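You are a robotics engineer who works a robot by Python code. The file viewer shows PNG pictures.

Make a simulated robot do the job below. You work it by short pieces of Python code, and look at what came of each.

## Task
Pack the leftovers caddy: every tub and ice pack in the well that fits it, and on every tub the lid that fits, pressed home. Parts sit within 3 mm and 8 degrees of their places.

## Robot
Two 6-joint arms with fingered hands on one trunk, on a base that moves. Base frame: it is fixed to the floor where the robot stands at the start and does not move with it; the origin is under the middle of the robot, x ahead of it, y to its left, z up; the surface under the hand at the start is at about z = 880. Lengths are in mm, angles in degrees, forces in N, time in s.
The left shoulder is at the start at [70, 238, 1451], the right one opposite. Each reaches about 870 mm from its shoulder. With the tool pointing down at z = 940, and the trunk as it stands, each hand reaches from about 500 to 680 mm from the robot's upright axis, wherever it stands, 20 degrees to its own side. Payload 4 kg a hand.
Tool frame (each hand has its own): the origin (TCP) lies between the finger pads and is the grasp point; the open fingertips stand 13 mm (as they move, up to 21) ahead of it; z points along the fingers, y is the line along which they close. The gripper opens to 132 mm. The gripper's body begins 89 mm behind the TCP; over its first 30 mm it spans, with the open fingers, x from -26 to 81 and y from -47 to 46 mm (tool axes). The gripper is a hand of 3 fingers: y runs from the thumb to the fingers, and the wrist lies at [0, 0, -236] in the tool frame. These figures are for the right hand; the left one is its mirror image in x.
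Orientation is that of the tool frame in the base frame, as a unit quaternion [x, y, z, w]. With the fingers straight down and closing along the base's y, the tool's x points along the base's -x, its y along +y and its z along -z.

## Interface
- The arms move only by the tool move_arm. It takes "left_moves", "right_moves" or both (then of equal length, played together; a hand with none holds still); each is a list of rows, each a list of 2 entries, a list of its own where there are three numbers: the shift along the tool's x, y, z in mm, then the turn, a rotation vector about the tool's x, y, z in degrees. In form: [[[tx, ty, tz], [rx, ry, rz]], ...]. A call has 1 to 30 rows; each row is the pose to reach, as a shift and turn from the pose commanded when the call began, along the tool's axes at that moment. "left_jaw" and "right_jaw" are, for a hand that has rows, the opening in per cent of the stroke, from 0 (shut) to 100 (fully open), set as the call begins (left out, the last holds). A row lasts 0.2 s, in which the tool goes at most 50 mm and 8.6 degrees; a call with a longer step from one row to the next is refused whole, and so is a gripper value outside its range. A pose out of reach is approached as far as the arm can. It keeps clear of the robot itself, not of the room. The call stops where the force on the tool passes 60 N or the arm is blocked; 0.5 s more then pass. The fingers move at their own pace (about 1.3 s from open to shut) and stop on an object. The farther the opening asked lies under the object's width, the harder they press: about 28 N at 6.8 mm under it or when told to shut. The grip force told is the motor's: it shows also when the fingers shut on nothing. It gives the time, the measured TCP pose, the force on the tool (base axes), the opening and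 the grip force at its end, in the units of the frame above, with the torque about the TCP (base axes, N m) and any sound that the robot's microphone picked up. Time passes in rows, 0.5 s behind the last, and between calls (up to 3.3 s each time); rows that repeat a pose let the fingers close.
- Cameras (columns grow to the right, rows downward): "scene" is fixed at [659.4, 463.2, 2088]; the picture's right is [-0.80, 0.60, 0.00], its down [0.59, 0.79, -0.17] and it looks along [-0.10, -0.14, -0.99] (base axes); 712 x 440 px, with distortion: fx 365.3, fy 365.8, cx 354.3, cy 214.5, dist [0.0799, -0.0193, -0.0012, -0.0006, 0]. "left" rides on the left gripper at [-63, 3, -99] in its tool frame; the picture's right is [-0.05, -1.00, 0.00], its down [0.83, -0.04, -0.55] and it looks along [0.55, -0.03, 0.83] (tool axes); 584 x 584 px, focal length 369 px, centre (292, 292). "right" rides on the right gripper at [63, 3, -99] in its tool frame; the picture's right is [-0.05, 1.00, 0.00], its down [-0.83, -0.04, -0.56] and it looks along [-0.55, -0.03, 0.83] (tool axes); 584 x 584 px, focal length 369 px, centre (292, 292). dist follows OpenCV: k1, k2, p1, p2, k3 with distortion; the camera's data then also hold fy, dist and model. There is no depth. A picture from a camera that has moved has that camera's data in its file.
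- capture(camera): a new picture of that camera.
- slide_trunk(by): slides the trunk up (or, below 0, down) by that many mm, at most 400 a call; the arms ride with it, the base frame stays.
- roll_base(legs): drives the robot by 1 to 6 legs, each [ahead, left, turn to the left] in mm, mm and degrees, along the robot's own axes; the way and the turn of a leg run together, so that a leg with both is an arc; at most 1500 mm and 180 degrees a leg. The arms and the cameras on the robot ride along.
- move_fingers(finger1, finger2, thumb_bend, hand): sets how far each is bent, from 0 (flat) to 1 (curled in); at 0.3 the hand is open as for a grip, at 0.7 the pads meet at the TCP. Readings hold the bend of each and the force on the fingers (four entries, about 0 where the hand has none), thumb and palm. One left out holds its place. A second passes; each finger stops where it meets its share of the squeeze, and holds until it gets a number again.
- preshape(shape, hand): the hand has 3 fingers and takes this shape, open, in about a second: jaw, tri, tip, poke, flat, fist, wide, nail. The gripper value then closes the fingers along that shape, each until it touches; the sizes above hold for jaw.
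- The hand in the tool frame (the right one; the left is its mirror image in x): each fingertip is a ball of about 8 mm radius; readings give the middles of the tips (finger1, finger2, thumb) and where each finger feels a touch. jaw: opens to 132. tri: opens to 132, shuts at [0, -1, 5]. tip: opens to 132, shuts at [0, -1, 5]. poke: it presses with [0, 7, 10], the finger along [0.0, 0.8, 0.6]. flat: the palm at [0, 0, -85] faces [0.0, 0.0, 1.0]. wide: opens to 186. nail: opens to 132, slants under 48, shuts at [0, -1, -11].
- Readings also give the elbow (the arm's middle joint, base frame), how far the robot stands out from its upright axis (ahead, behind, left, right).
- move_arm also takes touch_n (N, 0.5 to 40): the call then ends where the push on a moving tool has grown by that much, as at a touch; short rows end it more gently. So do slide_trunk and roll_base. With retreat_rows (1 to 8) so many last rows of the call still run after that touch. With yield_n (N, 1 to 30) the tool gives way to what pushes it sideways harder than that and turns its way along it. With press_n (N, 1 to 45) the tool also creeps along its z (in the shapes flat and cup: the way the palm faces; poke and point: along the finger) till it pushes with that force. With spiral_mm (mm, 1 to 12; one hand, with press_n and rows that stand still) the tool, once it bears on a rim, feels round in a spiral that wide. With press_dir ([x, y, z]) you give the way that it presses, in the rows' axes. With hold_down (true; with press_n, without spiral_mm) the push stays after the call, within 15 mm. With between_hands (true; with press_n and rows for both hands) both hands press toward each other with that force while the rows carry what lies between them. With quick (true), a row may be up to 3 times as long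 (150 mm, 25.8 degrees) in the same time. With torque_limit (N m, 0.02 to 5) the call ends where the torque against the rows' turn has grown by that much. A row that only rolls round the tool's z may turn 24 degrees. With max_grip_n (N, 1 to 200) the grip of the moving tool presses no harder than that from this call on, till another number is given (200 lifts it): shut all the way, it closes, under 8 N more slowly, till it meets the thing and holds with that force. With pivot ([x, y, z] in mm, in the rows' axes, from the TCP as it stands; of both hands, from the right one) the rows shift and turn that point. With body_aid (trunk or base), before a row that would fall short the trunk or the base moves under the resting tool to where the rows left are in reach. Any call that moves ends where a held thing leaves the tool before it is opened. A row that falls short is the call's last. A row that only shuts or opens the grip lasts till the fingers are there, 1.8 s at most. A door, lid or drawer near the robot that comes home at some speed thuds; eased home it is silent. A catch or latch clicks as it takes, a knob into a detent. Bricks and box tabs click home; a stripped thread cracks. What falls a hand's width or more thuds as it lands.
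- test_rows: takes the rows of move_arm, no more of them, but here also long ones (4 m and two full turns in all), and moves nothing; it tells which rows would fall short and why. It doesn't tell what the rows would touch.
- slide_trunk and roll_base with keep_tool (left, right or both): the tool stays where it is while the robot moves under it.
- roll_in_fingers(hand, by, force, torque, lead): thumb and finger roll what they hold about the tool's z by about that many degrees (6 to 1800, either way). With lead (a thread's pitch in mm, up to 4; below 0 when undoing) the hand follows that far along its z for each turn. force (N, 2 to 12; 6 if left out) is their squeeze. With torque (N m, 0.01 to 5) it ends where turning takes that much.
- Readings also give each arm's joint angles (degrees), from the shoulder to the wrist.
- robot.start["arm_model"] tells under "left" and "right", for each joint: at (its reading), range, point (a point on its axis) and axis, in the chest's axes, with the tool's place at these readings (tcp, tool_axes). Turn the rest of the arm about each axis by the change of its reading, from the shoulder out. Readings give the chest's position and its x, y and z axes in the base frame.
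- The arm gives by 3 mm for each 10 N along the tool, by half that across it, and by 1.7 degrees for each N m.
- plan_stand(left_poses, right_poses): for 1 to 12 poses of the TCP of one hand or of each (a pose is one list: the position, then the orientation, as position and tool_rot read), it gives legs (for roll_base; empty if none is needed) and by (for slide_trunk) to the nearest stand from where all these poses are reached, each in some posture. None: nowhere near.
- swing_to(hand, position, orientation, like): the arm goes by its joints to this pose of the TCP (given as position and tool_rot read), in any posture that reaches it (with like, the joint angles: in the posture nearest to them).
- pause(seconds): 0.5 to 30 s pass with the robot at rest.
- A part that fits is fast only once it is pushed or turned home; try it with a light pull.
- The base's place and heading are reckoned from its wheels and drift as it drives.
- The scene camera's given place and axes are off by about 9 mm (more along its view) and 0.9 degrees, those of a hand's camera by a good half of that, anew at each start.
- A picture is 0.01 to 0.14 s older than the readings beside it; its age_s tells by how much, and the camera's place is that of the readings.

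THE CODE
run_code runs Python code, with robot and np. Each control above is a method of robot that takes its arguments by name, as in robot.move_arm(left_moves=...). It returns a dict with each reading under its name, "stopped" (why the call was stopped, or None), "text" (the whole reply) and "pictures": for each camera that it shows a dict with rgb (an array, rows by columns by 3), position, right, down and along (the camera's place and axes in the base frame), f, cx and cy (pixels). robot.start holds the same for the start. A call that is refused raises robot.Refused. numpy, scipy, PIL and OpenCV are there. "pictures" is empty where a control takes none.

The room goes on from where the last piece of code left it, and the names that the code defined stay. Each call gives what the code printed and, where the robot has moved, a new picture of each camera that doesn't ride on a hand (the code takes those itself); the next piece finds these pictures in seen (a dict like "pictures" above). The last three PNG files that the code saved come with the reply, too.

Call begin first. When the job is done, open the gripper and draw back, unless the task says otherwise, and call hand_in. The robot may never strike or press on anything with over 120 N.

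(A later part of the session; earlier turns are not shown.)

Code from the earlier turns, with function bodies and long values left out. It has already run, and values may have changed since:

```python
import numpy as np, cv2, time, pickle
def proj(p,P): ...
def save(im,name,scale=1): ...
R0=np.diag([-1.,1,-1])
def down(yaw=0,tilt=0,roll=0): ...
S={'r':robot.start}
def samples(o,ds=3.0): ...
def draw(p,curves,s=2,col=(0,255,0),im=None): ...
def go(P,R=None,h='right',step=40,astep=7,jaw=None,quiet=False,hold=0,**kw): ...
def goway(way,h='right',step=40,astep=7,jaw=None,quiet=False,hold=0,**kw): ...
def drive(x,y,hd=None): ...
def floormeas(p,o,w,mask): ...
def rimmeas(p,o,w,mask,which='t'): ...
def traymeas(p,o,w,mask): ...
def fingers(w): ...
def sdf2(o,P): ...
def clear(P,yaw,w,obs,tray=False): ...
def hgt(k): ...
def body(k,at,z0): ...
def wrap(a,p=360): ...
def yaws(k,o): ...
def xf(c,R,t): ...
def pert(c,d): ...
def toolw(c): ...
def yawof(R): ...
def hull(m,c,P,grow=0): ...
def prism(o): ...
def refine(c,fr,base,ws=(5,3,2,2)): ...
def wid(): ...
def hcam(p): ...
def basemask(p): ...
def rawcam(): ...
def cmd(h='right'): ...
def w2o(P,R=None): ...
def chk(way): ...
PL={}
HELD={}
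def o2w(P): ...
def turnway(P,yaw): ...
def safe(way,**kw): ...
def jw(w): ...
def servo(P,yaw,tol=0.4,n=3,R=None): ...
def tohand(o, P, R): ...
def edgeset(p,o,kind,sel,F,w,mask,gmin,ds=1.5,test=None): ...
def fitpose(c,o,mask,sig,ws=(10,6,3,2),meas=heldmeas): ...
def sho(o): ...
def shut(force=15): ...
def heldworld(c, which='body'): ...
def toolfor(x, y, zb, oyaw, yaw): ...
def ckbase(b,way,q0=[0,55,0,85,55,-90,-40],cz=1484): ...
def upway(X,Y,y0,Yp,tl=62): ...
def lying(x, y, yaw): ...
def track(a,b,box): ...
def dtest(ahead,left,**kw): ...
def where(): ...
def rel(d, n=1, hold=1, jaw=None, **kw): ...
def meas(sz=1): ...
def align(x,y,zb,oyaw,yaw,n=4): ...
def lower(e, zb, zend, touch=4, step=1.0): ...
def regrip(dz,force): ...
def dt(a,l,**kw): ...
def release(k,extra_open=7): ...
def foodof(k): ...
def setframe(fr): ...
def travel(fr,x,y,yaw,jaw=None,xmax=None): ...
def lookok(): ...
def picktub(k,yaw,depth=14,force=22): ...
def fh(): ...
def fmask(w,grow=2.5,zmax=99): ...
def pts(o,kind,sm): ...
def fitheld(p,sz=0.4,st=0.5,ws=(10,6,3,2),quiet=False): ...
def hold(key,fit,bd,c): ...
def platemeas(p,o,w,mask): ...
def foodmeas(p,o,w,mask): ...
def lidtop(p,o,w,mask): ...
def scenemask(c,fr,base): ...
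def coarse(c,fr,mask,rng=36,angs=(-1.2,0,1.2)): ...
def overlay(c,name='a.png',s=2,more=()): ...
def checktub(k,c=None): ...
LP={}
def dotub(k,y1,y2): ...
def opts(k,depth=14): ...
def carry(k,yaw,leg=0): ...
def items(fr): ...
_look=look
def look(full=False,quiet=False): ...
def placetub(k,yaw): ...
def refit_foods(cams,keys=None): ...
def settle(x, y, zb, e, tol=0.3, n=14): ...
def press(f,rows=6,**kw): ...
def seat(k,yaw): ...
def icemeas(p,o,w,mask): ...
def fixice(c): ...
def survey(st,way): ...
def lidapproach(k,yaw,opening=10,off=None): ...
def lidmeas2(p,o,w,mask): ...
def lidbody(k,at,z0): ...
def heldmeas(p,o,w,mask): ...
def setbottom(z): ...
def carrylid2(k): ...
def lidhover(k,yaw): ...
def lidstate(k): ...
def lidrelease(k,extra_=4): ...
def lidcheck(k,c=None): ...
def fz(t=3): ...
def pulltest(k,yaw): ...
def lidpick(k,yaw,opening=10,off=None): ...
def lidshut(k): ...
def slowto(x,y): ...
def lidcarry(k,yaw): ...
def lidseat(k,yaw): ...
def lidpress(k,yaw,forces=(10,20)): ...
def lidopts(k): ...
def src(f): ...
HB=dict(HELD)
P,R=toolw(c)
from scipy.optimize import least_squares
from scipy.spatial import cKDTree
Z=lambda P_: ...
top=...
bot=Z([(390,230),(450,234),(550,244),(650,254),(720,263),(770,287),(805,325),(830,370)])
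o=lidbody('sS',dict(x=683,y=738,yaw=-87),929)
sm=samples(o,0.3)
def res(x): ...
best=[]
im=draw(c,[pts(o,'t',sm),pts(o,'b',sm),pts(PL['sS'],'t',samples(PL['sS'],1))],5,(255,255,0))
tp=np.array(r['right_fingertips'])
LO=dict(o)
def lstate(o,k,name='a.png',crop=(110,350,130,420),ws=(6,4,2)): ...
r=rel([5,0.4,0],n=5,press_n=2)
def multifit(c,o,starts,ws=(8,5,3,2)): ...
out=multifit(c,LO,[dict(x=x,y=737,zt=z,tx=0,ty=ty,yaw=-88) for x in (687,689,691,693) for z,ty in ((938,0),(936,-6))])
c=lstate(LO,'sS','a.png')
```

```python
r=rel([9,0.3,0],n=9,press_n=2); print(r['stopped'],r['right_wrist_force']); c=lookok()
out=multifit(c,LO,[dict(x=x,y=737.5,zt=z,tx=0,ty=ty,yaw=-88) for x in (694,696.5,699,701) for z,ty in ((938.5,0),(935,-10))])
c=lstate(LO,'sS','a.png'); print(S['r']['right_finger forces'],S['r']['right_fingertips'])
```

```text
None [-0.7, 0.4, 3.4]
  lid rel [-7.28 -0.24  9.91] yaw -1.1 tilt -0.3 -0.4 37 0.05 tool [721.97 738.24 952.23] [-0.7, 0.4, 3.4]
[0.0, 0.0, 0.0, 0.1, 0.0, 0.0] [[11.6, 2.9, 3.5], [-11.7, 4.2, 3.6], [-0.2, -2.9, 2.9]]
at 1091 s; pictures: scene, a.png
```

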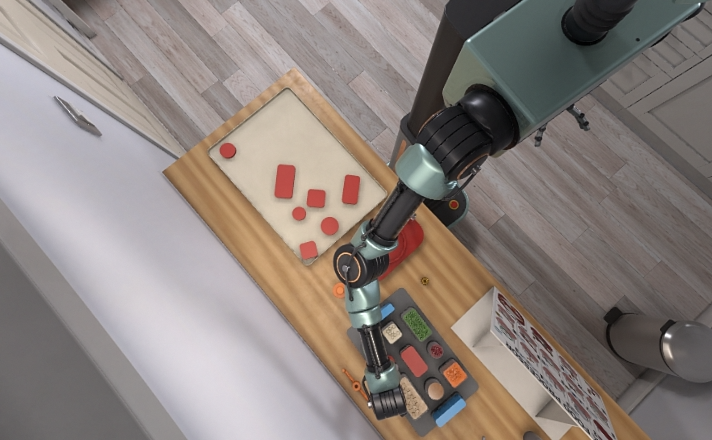

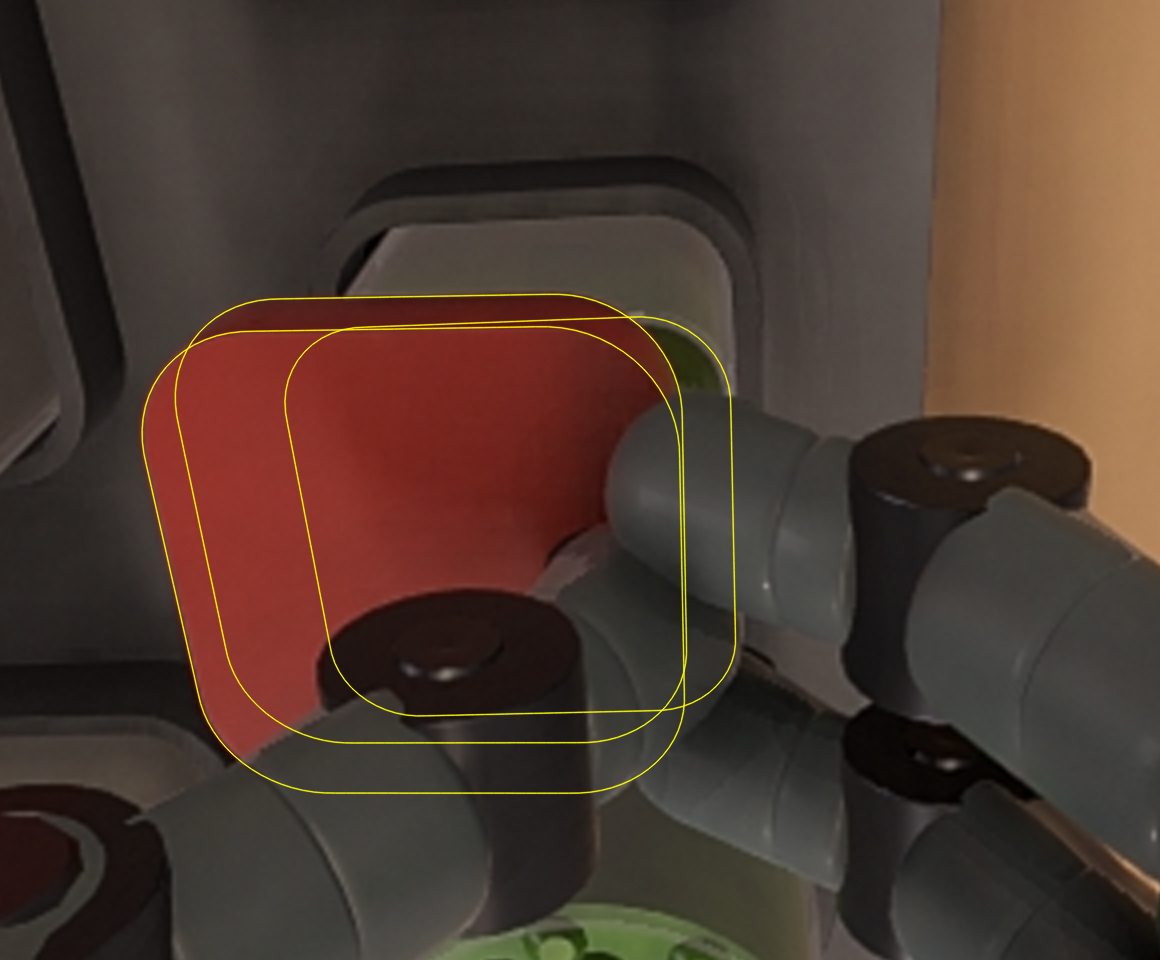

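```python
r=rel([0,0,4],n=4); r=rel([0,0,22],n=4,hold=1); c=lookok()
out=multifit(c,LO,[dict(x=x,y=737.5,zt=z,tx=0,ty=ty,yaw=-88) for x in (697,699,701) for z,ty in ((938.5,0),(935,-10))])
c=lstate(LO,'sS','a.png',crop=(150,400,150,420)); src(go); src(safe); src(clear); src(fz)
```

```text
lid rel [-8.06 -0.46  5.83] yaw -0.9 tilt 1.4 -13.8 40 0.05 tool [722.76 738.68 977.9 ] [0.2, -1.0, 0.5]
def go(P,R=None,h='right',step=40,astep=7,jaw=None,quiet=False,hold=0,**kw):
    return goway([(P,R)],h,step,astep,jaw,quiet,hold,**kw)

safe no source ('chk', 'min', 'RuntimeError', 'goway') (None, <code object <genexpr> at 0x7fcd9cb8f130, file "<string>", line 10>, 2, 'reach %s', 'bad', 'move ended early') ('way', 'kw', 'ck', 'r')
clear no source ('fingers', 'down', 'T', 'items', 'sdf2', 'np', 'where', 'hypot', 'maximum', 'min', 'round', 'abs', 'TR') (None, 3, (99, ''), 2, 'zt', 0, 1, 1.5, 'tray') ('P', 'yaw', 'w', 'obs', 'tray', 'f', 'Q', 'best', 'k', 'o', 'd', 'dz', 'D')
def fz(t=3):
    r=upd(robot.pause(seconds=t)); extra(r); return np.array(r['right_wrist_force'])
at 1093 s; pictures: scene, a.png
```

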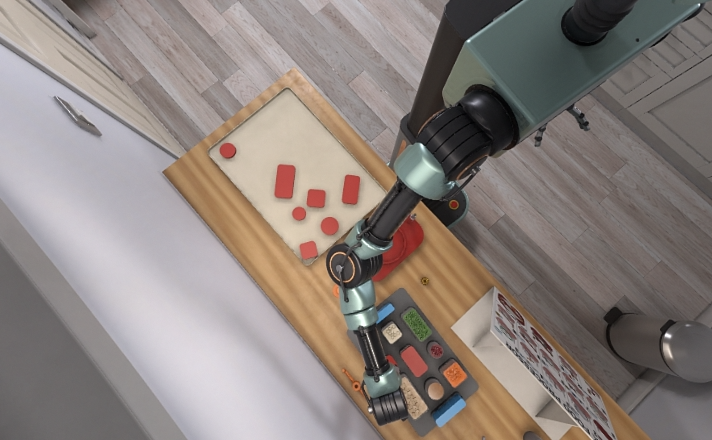

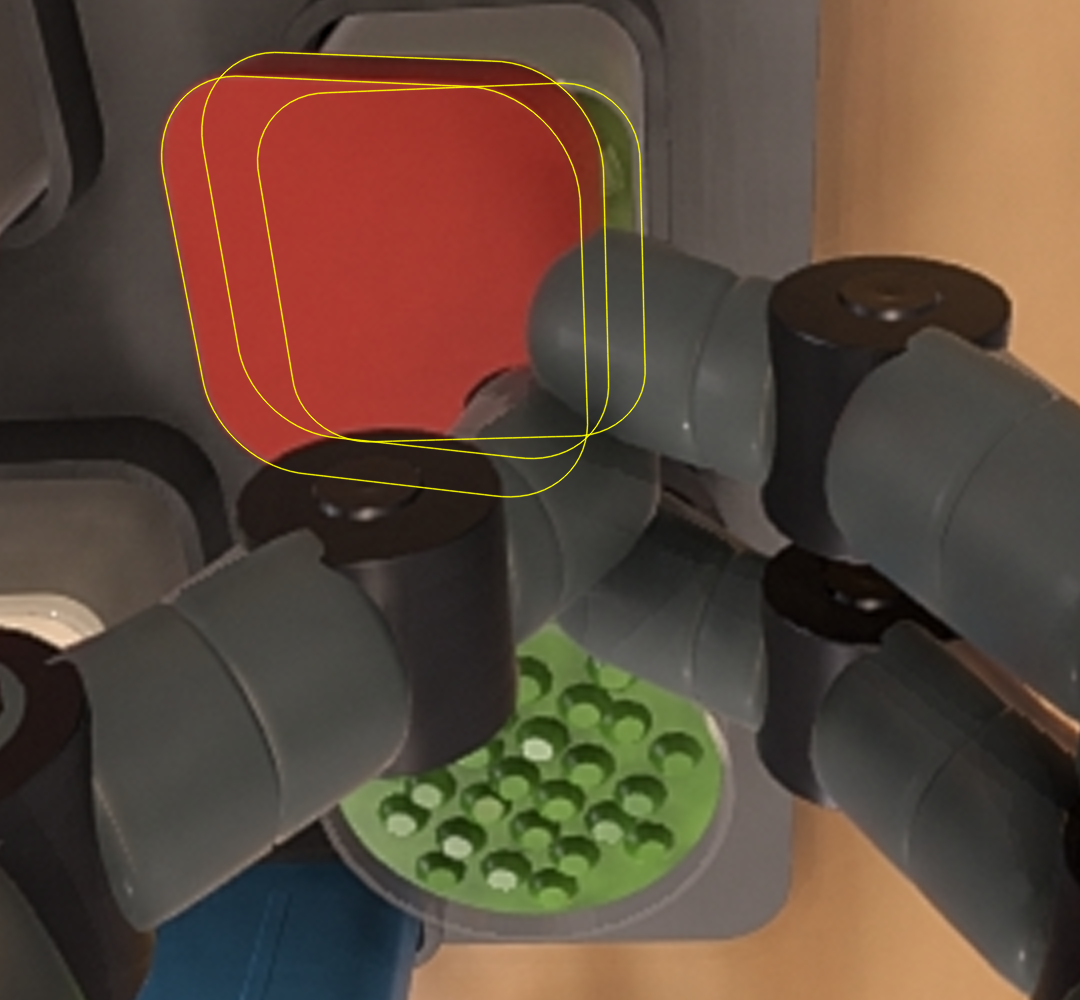

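```python
Pt=np.array([LO['x']+1,LO['y'],LO['zt']+24]); safe([(Pt,down(-87.3))],quiet=True,hold=1,step=10); c=lookok()
r=rel(Pt-[0,0,7]-cmd()[0],n=4,touch_n=3); r=press(2,8); c=lstate(LO,'sS','a.png')
for i in range(2):
    r=rel([3,0.15,0],n=4,press_n=2); LO['x']+=3; c=lookok()
    out=multifit(c,LO,[dict(x=LO['x']+dx,zt=z,tx=0,ty=ty) for dx in (-2,0,1) for z,ty in ((938.5,0),(935,-10),(932,0))])
    c=lstate(LO,'sS','b.png')
```

```text
press 2 F [-0.8, -0.7, 2.0] T [-0.02, 0.01, 0.0] z 949.0
  lid rel [-8.19 -0.34  5.48] yaw -0.9 tilt 1.5 -13.4 28 0.06 tool [701.07 735.75 948.62] [-0.8, -0.7, 2.0]
look n 124 med 0.58 sd 0.25 tool [700.55 735.7  948.33] yaw -86.64 tilt [-0.37 -0.12] shift [ 0.01  0.47 -0.63] 0.96 BAD
Traceback (most recent call last):
  File "code104", line 4, in <module>
    r=rel([3,0.15,0],n=4,press_n=2); LO['x']+=3; c=lookok()
                                                   ~~~~~~^^
RuntimeError: localisation
at 1099 s; pictures: scene, a.png
```

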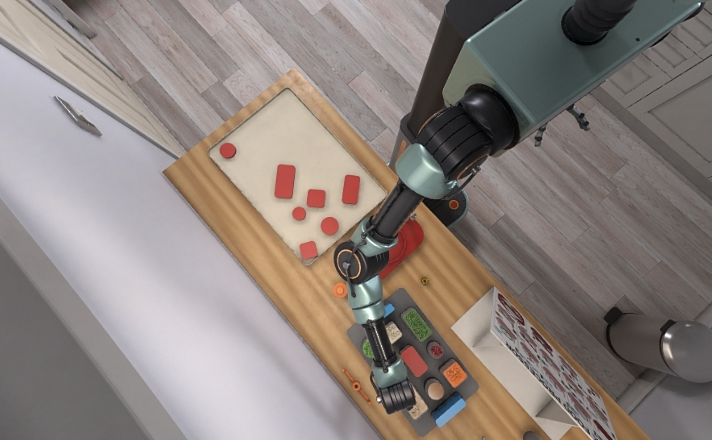

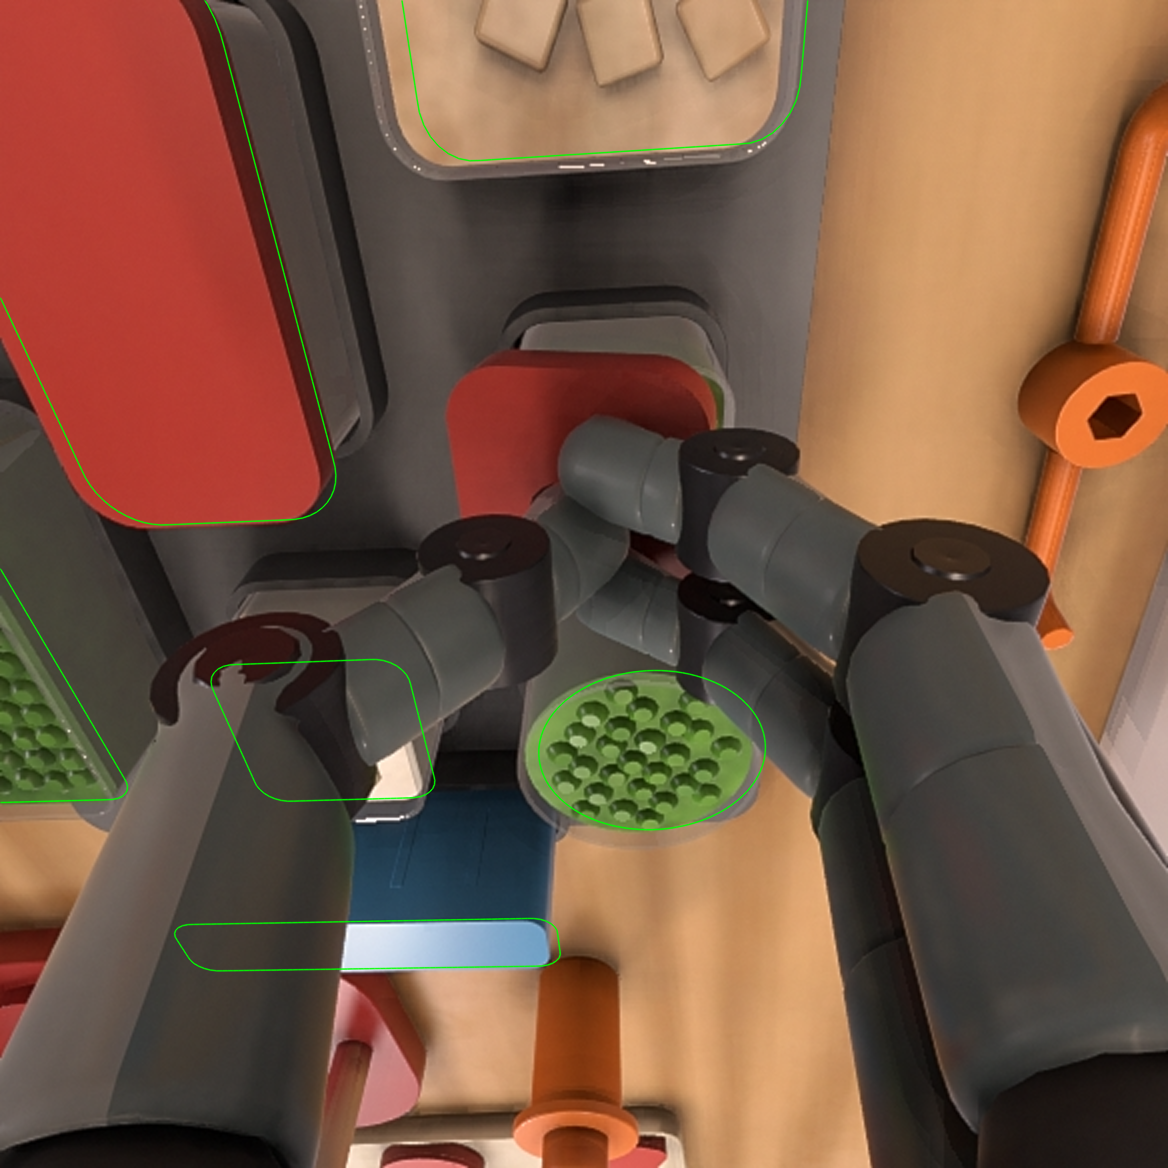

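```python
print(S['r']['right_position'],S['r']['right_wrist_force'],S['r']['right_fingertips'],S['r']['stopped'])
c=look(True); print(c['good'])
if c['good']:
    out=multifit(c,LO,[dict(x=LO['x']+dx,zt=z,tx=0,ty=ty) for dx in (-2,0,1) for z,ty in ((938.5,0),(935,-10),(932,0))])
    c=lstate(LO,'sS','b.png')
overlay(c); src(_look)
```

```text
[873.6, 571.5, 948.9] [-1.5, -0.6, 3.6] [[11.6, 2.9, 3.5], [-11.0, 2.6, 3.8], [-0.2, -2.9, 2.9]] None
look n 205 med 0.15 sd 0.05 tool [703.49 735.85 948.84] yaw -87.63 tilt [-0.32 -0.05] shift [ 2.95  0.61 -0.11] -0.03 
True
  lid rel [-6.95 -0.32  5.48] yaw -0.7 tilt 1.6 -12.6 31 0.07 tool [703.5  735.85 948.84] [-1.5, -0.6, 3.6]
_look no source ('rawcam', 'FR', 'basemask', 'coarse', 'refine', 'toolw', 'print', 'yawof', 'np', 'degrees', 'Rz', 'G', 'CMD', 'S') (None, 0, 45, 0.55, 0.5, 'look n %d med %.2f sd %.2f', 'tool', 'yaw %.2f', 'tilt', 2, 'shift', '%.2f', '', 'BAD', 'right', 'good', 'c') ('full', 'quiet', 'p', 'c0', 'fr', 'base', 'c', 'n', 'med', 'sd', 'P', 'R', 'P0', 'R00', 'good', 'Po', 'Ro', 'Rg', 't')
at 1099 s; pictures: b.png, a.png
```

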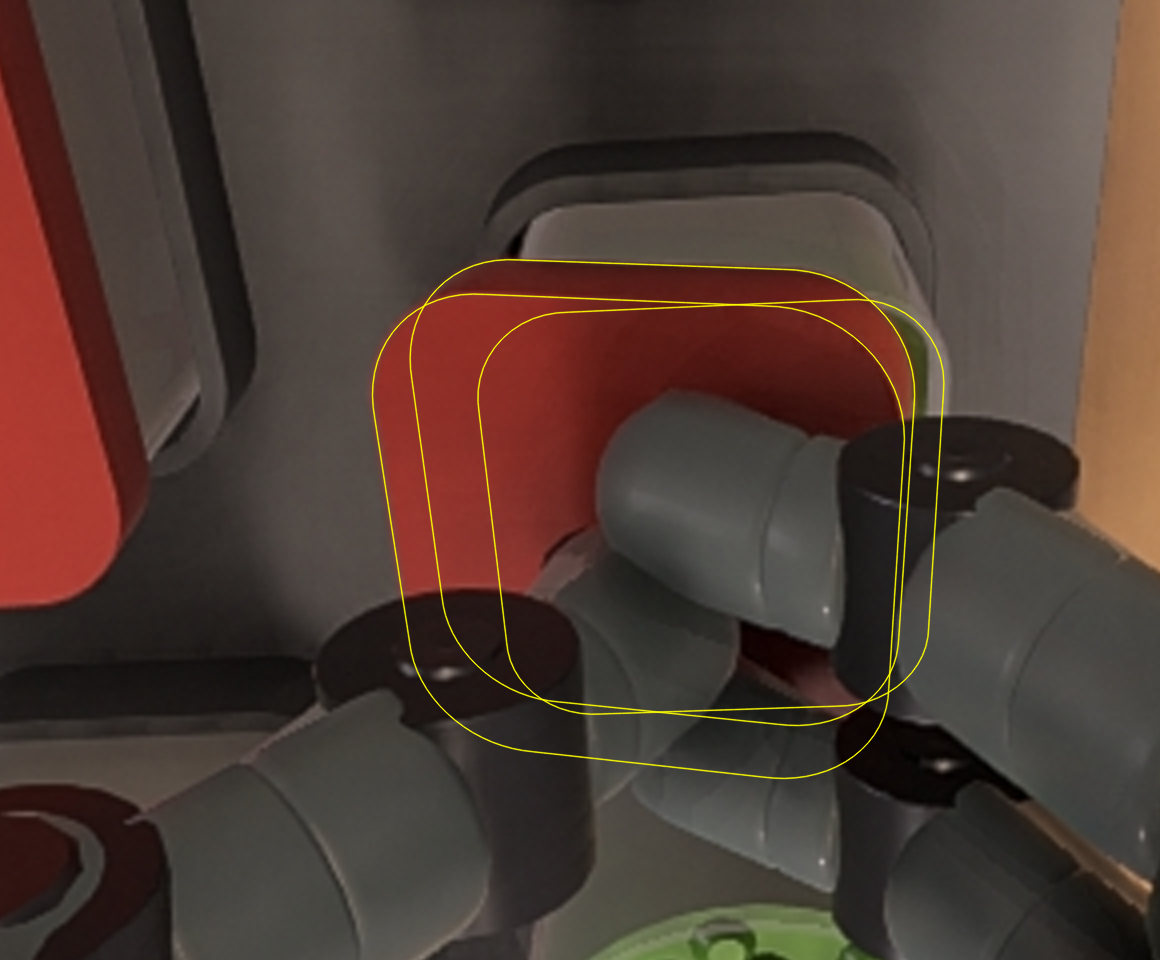

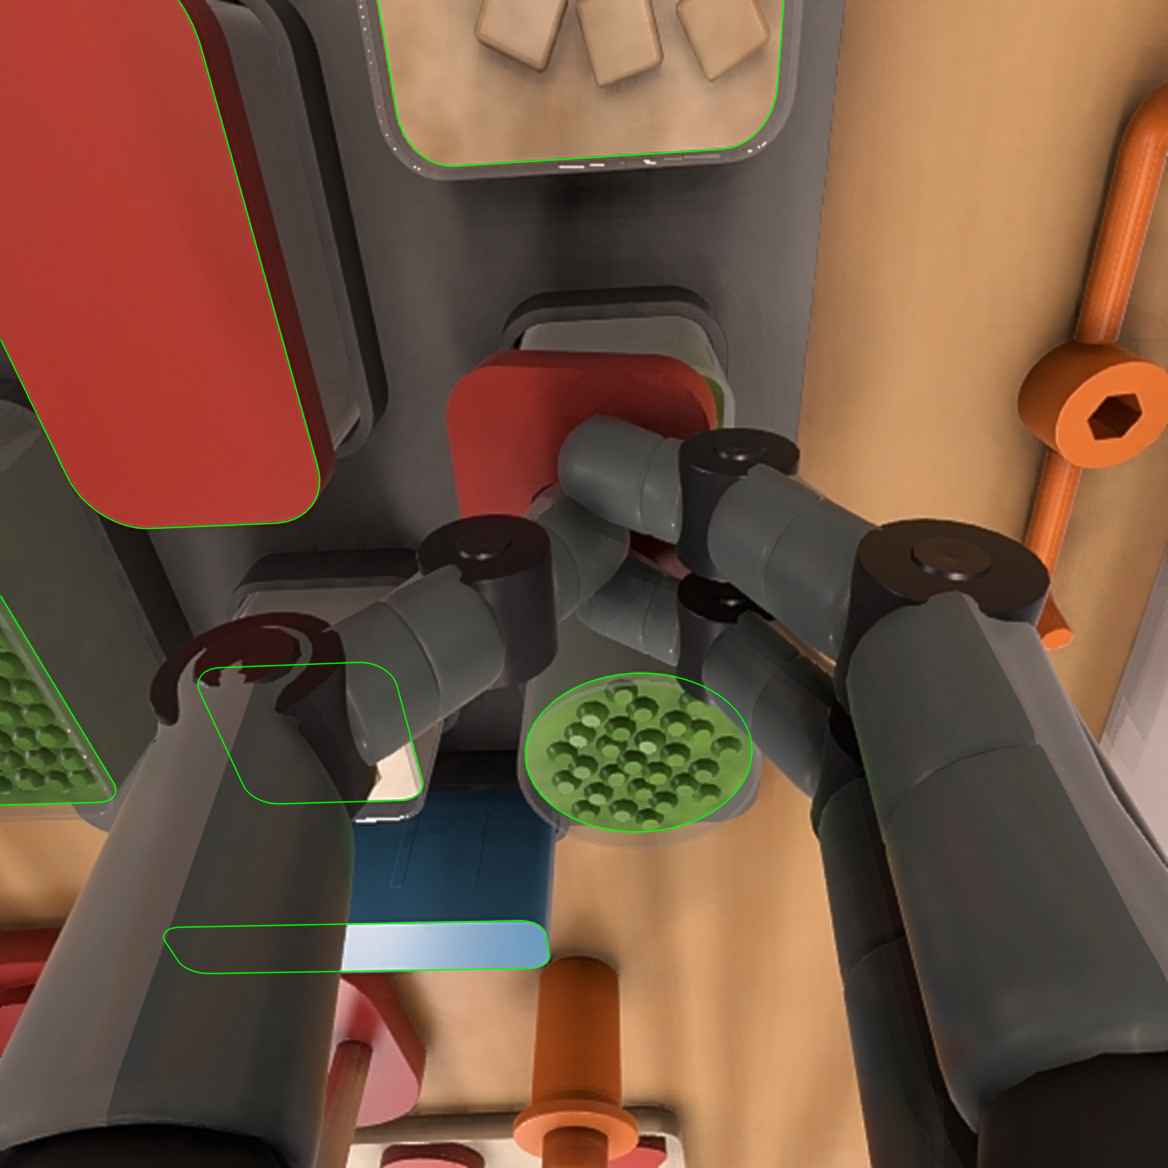

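```python
def lookok():
    c=look(quiet=True)
    if not c['good']: c=look(True,quiet=True)
    if not c['good']: overlay(c); raise RuntimeError('localisation')
    return c
for i in range(2):
    r=rel([2.6,0.12,0],n=4,press_n=2); print(r['right_wrist_force']); LO['x']+=2.5; c=lookok()
    out=multifit(c,LO,[dict(x=LO['x']+dx,zt=z,tx=0,ty=ty) for dx in (-2,0,1) for z,ty in ((938.5,0),(935,-10),(932,0))])
    c=lstate(LO,'sS','ab'[i]+'.png')
```

```text
[-1.7, -0.3, 3.6]
  lid rel [-6.41 -0.27  5.74] yaw -0.7 tilt 1.2 -12.3 31 0.06 tool [705.71 735.72 949.31] [-1.7, -0.3, 3.6]
[-2.3, 0.3, 1.9]
  lid rel [-5.32 -0.2   5.81] yaw -0.8 tilt 1.1 -12.0 31 0.05 tool [708.32 735.65 949.83] [-2.3, 0.3, 1.9]
at 1101 s; pictures: scene, a.png, b.png
```

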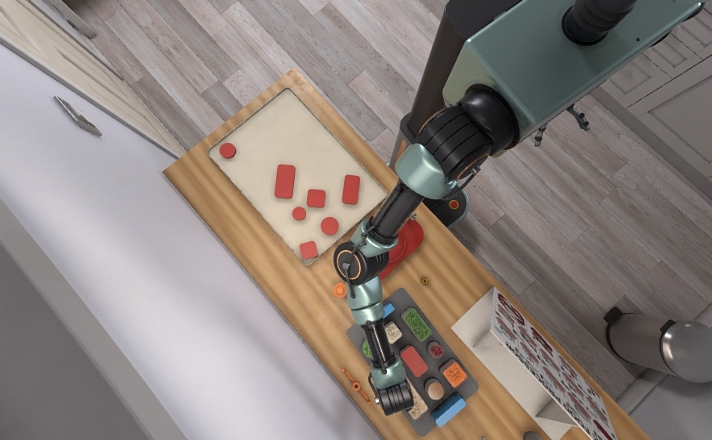

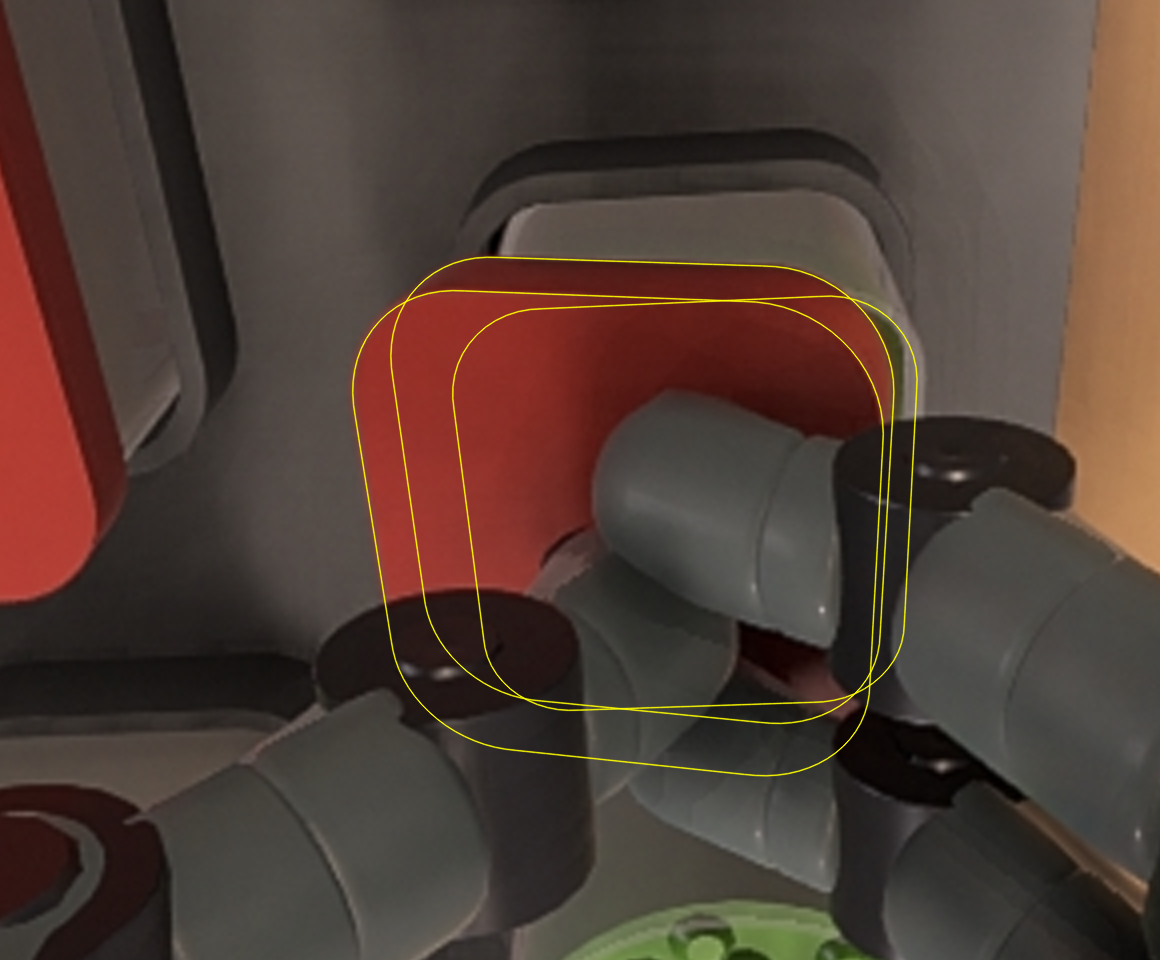

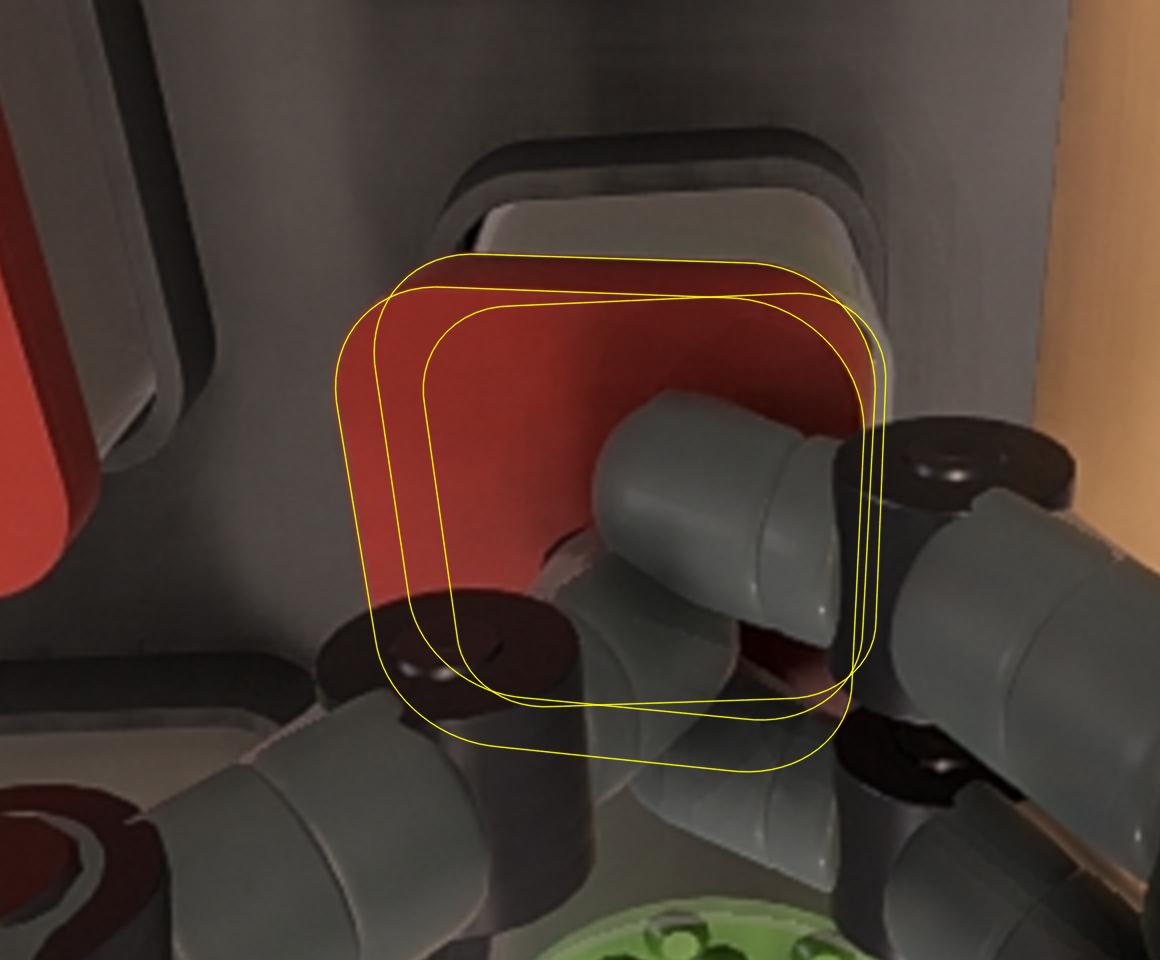

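```python
r=rel([-1,0,4],n=4); r=rel([0,0,24],n=4,hold=1); r=rel([0,0,0],jaw=jw(56),hold=3); c=lookok()
c=lstate(LO,'sS','a.png',crop=(150,400,150,420)); print(HB['fit'],HB['ref'] if 'ref' in HB else None)
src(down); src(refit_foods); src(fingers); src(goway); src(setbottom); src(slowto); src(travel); print(R0, S['r']['right_fingertips'])
```

```text
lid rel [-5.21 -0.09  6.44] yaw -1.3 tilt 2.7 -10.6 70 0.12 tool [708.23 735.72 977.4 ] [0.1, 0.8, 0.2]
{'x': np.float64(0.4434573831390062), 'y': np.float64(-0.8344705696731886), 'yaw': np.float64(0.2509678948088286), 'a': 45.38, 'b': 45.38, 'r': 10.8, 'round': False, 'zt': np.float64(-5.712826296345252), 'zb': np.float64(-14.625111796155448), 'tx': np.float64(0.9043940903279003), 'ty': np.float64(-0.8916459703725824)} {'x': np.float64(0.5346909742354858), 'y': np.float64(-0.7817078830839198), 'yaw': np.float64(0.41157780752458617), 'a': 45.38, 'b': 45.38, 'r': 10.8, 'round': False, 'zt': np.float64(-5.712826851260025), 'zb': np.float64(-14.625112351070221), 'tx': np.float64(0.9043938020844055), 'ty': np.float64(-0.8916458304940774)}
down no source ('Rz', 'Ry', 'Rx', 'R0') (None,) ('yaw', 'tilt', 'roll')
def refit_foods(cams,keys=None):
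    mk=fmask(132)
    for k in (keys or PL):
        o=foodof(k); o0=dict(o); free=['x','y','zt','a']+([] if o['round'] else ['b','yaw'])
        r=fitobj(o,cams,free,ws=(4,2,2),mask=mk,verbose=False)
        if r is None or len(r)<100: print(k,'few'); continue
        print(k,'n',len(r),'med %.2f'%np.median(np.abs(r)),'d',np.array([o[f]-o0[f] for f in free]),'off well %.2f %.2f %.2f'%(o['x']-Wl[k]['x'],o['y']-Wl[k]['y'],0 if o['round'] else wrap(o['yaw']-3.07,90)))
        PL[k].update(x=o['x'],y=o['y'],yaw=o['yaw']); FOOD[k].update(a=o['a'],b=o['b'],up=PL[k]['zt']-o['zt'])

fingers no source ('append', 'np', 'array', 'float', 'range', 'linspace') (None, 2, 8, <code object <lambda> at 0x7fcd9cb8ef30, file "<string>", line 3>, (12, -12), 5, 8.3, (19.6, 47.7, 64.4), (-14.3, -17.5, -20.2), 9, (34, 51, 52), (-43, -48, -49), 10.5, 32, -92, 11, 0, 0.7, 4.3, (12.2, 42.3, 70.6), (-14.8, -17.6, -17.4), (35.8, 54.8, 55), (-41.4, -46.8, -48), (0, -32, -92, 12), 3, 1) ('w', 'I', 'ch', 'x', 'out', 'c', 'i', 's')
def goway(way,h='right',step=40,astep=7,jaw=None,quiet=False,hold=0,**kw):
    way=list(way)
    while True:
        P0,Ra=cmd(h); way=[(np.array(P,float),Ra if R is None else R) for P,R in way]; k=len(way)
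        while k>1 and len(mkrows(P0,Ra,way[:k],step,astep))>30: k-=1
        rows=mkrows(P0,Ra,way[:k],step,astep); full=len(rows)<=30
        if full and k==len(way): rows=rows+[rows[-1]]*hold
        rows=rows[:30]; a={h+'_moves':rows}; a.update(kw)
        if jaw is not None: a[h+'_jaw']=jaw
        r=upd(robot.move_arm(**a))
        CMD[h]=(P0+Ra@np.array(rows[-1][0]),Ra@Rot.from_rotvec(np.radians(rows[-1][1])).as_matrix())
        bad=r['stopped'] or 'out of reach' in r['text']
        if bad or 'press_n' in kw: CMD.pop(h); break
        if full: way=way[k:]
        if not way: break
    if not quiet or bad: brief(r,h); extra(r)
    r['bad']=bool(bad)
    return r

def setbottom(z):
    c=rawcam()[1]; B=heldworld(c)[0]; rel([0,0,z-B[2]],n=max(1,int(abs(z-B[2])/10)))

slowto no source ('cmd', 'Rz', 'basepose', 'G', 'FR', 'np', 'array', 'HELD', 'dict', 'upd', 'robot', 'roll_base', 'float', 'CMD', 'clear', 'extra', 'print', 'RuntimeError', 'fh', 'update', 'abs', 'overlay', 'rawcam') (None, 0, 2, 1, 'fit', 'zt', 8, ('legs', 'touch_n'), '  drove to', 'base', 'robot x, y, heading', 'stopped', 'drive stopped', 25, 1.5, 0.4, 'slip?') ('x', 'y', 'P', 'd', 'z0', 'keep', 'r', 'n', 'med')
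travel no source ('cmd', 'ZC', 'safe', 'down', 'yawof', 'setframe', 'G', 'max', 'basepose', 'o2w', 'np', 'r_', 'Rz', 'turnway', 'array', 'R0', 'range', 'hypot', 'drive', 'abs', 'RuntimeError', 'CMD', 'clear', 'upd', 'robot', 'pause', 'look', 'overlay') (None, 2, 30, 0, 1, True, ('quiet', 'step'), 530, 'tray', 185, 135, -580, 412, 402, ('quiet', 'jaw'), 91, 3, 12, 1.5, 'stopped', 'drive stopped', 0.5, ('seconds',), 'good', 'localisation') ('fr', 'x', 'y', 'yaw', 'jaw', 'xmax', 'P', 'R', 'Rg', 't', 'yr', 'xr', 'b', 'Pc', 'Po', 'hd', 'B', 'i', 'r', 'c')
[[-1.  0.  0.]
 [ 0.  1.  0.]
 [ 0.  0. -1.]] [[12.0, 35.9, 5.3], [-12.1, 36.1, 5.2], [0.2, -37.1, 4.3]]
at 1105 s; pictures: scene, a.png
```

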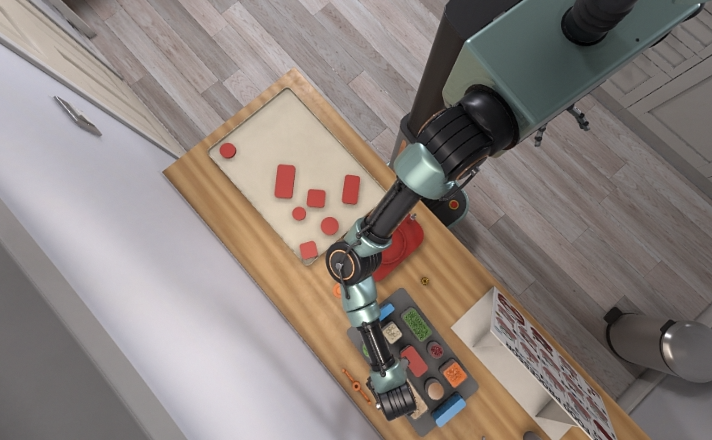

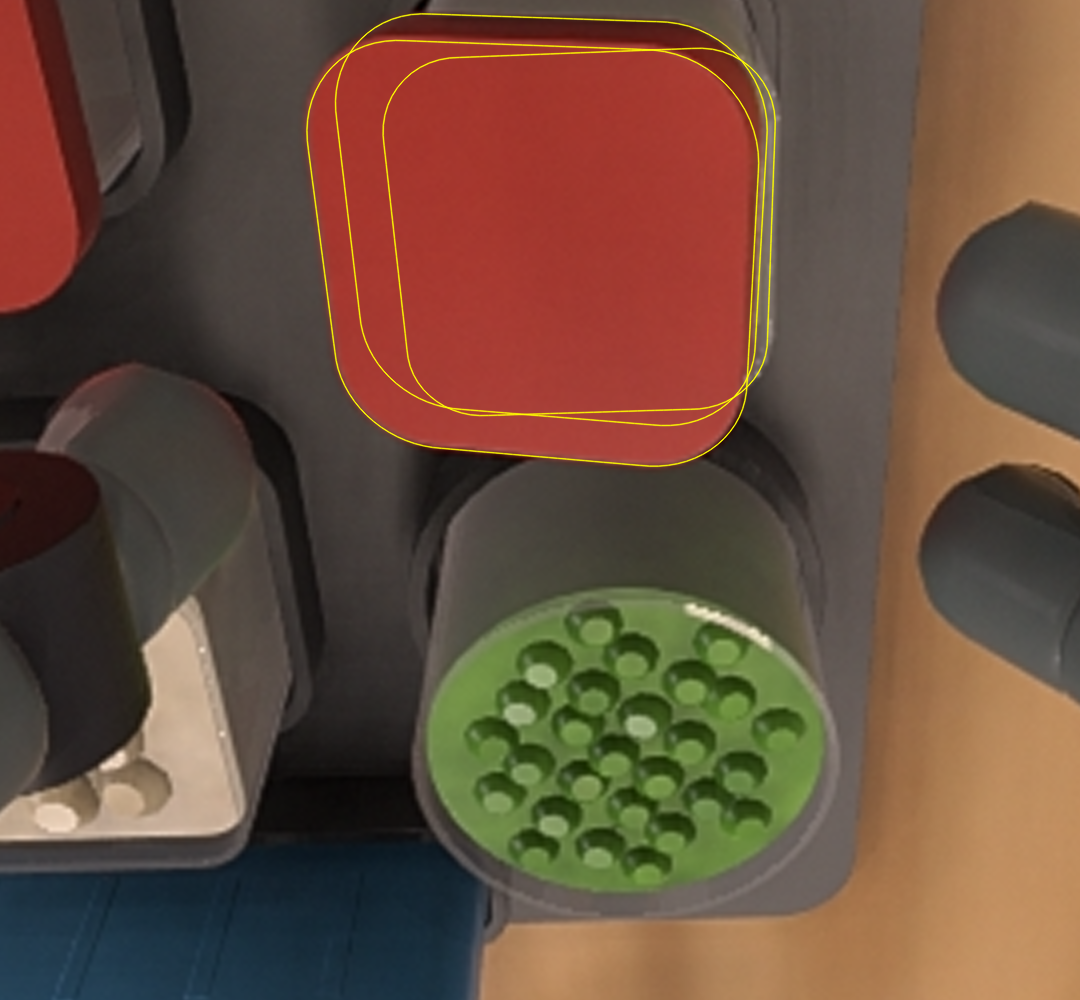

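```python
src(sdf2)
def clearR(P,R,w,obs):
    f=fingers(w); Q=P+f[:,:3]@R.T; best=[]
    for k,o in obs.items():
        d=sdf2(o,Q[:,:2]) if SDFORDER else sdf2(Q[:,:2],o); dz=Q[:,2]-o['zt']; D=np.where(dz>0,np.hypot(np.maximum(d,0),dz),d)-f[:,3]; best.append((round(float(D.min()),1),k))
    return sorted(best)[:3]
SDFORDER=sdf2.__code__.co_varnames[0]=='o'
n,med,sd=fitpose(c,LO,fmask(wid(),1),dict(x=3,y=3,yaw=3,zt=3,tx=1,ty=4),ws=(3,2),meas=lidmeas2); print(sho(LO),sd)
Rt=cv2.Rodrigues(np.radians([0.5,-11.2,0.]))[0]; nrm=Rt[:,2]; Rg=Rt@down(-88.1); Pg=np.array([LO['x'],LO['y'],935.0])+2.3*nrm
obs={j:(LP[j] if j in LP else PL[j]) for j in PL}
for w in (56,53,51,45): print(w,clearR(Pg,Rg,w,obs), clearR(Pg+10*nrm,Rg,w,obs))
print(chk([(Pg+22*nrm,Rg),(Pg,Rg)]))
```

```text
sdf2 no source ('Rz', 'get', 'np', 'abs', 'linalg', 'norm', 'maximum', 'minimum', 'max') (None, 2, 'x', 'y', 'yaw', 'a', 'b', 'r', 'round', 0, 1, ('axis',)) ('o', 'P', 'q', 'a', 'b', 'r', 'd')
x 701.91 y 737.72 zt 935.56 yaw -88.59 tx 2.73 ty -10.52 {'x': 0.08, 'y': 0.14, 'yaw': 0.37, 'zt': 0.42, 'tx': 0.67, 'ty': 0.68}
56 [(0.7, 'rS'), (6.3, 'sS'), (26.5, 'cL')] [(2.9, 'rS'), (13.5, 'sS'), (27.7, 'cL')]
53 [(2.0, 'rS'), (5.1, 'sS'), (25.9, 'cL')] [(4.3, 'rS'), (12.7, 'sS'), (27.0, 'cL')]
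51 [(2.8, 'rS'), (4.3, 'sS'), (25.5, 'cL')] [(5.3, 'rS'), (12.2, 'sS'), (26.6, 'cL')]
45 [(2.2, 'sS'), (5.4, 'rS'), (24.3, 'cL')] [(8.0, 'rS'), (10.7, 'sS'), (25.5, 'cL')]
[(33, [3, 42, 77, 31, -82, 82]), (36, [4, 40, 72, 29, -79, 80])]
at 1105 s; pictures: none, as the robot has not moved
```

```python
safe([(Pg+24*nrm,Rg)],quiet=True,hold=1,step=10,astep=4,jaw=jw(52.5)); c=lookok(); print(toolw(c)[0]-(Pg+24*nrm),wid())
safe([(Pg+15*nrm,Rg)],quiet=True,hold=1,step=10,astep=4); c=lookok(); print(toolw(c)[0]-(Pg+15*nrm))
n,med,sd=fitpose(c,LO,fmask(wid(),1),dict(x=3,y=3,yaw=3,zt=1,tx=2,ty=2),ws=(3,2),meas=lidmeas2); print(sho(LO),n,med)
r=rel(Pg-cmd()[0],n=8,touch_n=3); print(r['stopped'],r['right_finger forces']); c=lstate(LO,'sS','a.png'); print(toolw(c)[0]-Pg)
```

```text
[-0.06  0.9   0.72] 53.7
[ 0.35  0.34 -0.18]
x 701.38 y 737.73 zt 934.96 yaw -87.81 tx 1.50 ty -12.32 62 0.08436144147577129
None [0.1, 0.0, 0.1, 0.0, 0.1, 0.0]
  lid rel [-5.65 -0.11  5.54] yaw -0.7 tilt 0.7 -12.4 71 0.05 tool [701.73 737.02 937.69] [0.1, 0.1, 0.0]
[ 0.27 -0.68  0.44]
at 1109 s; pictures: scene, a.png
```

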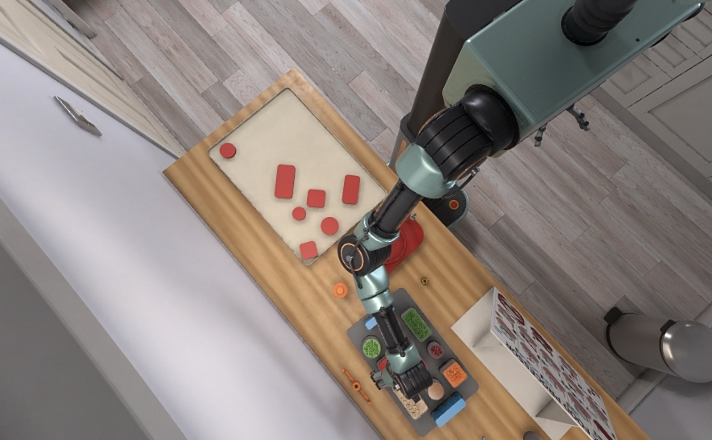

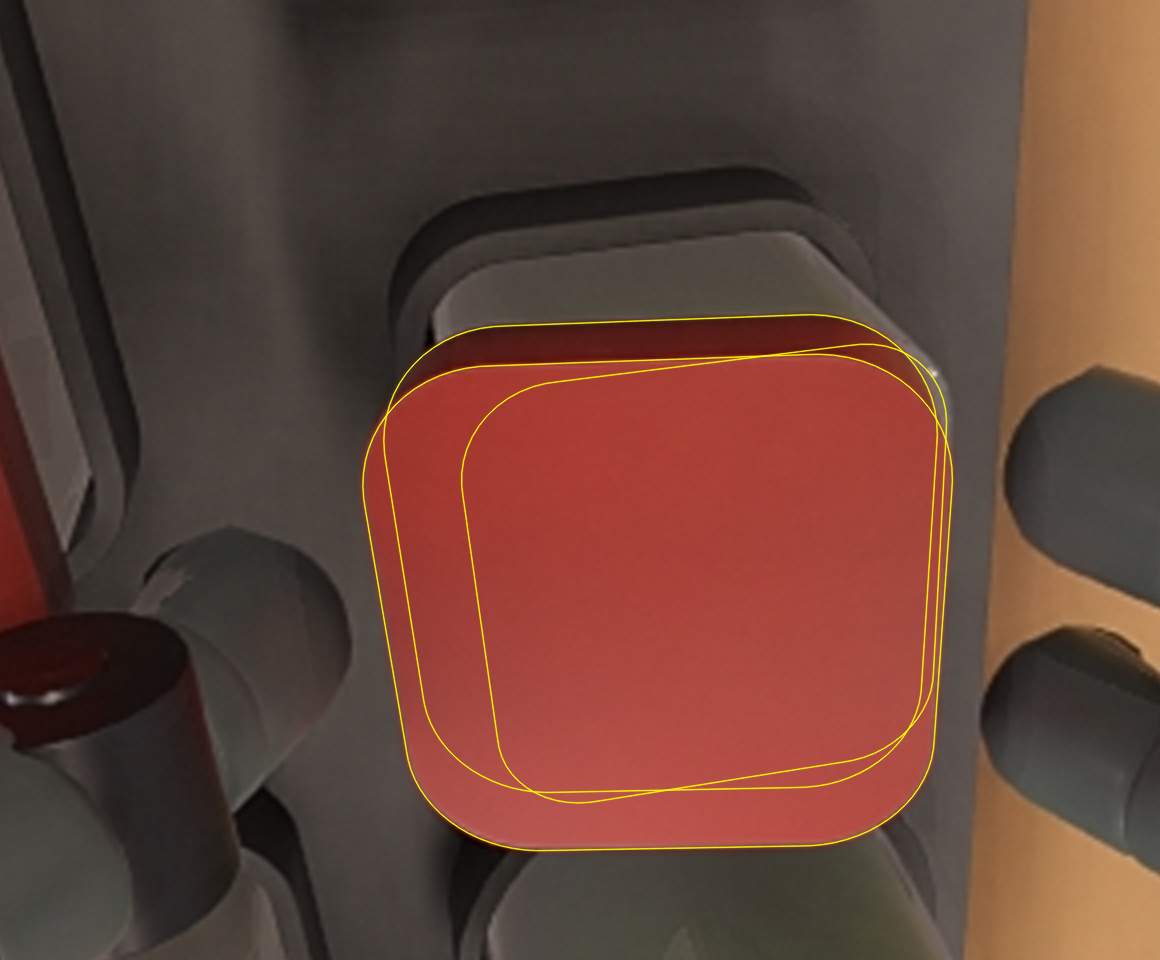

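```python
r=rel(-1.6*nrm+[0,0.6,0],n=2,touch_n=3); c=lookok(); print(toolw(c)[0]-Pg)
r=rel([0,0,0],jaw=0,max_grip_n=10,hold=4); print(r['right_grip_width'],r['right_finger forces'],r['right_fingertips'],r['right_wrist_force'])
c=lstate(LO,'sS','a.png'); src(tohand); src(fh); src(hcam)
hold('LsS',dict(LO),dict(LO),c); print(HELD)
```

```text
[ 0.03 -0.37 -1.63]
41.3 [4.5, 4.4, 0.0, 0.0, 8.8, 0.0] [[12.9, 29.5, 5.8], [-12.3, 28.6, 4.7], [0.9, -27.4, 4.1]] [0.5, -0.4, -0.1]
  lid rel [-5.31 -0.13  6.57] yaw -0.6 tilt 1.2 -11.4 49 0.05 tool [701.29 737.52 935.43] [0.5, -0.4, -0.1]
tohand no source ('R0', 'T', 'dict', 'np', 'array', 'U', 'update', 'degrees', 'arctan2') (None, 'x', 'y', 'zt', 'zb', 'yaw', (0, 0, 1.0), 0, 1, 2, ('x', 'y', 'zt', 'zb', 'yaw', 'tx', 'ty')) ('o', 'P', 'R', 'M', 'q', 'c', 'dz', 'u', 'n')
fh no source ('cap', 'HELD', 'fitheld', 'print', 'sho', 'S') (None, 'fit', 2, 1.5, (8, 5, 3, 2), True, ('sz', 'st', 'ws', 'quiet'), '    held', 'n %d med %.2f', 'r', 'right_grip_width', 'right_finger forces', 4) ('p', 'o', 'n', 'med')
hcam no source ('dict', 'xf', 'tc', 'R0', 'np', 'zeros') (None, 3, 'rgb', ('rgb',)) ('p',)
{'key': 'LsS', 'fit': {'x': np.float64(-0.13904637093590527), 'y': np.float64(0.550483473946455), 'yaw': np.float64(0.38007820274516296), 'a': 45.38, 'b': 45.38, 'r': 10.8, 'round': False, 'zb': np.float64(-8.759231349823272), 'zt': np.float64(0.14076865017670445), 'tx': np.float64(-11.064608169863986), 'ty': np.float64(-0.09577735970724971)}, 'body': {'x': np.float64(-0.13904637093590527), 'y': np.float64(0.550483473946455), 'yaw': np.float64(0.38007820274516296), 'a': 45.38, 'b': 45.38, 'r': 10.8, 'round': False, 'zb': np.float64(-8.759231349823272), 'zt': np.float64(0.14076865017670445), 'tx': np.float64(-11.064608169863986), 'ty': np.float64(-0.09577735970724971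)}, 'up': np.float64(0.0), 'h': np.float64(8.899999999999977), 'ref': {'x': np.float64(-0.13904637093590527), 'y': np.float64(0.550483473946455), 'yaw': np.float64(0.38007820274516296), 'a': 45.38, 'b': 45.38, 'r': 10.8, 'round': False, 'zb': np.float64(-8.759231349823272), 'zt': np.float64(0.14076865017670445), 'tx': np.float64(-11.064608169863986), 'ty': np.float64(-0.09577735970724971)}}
at 1112 s; pictures: scene, a.png
```

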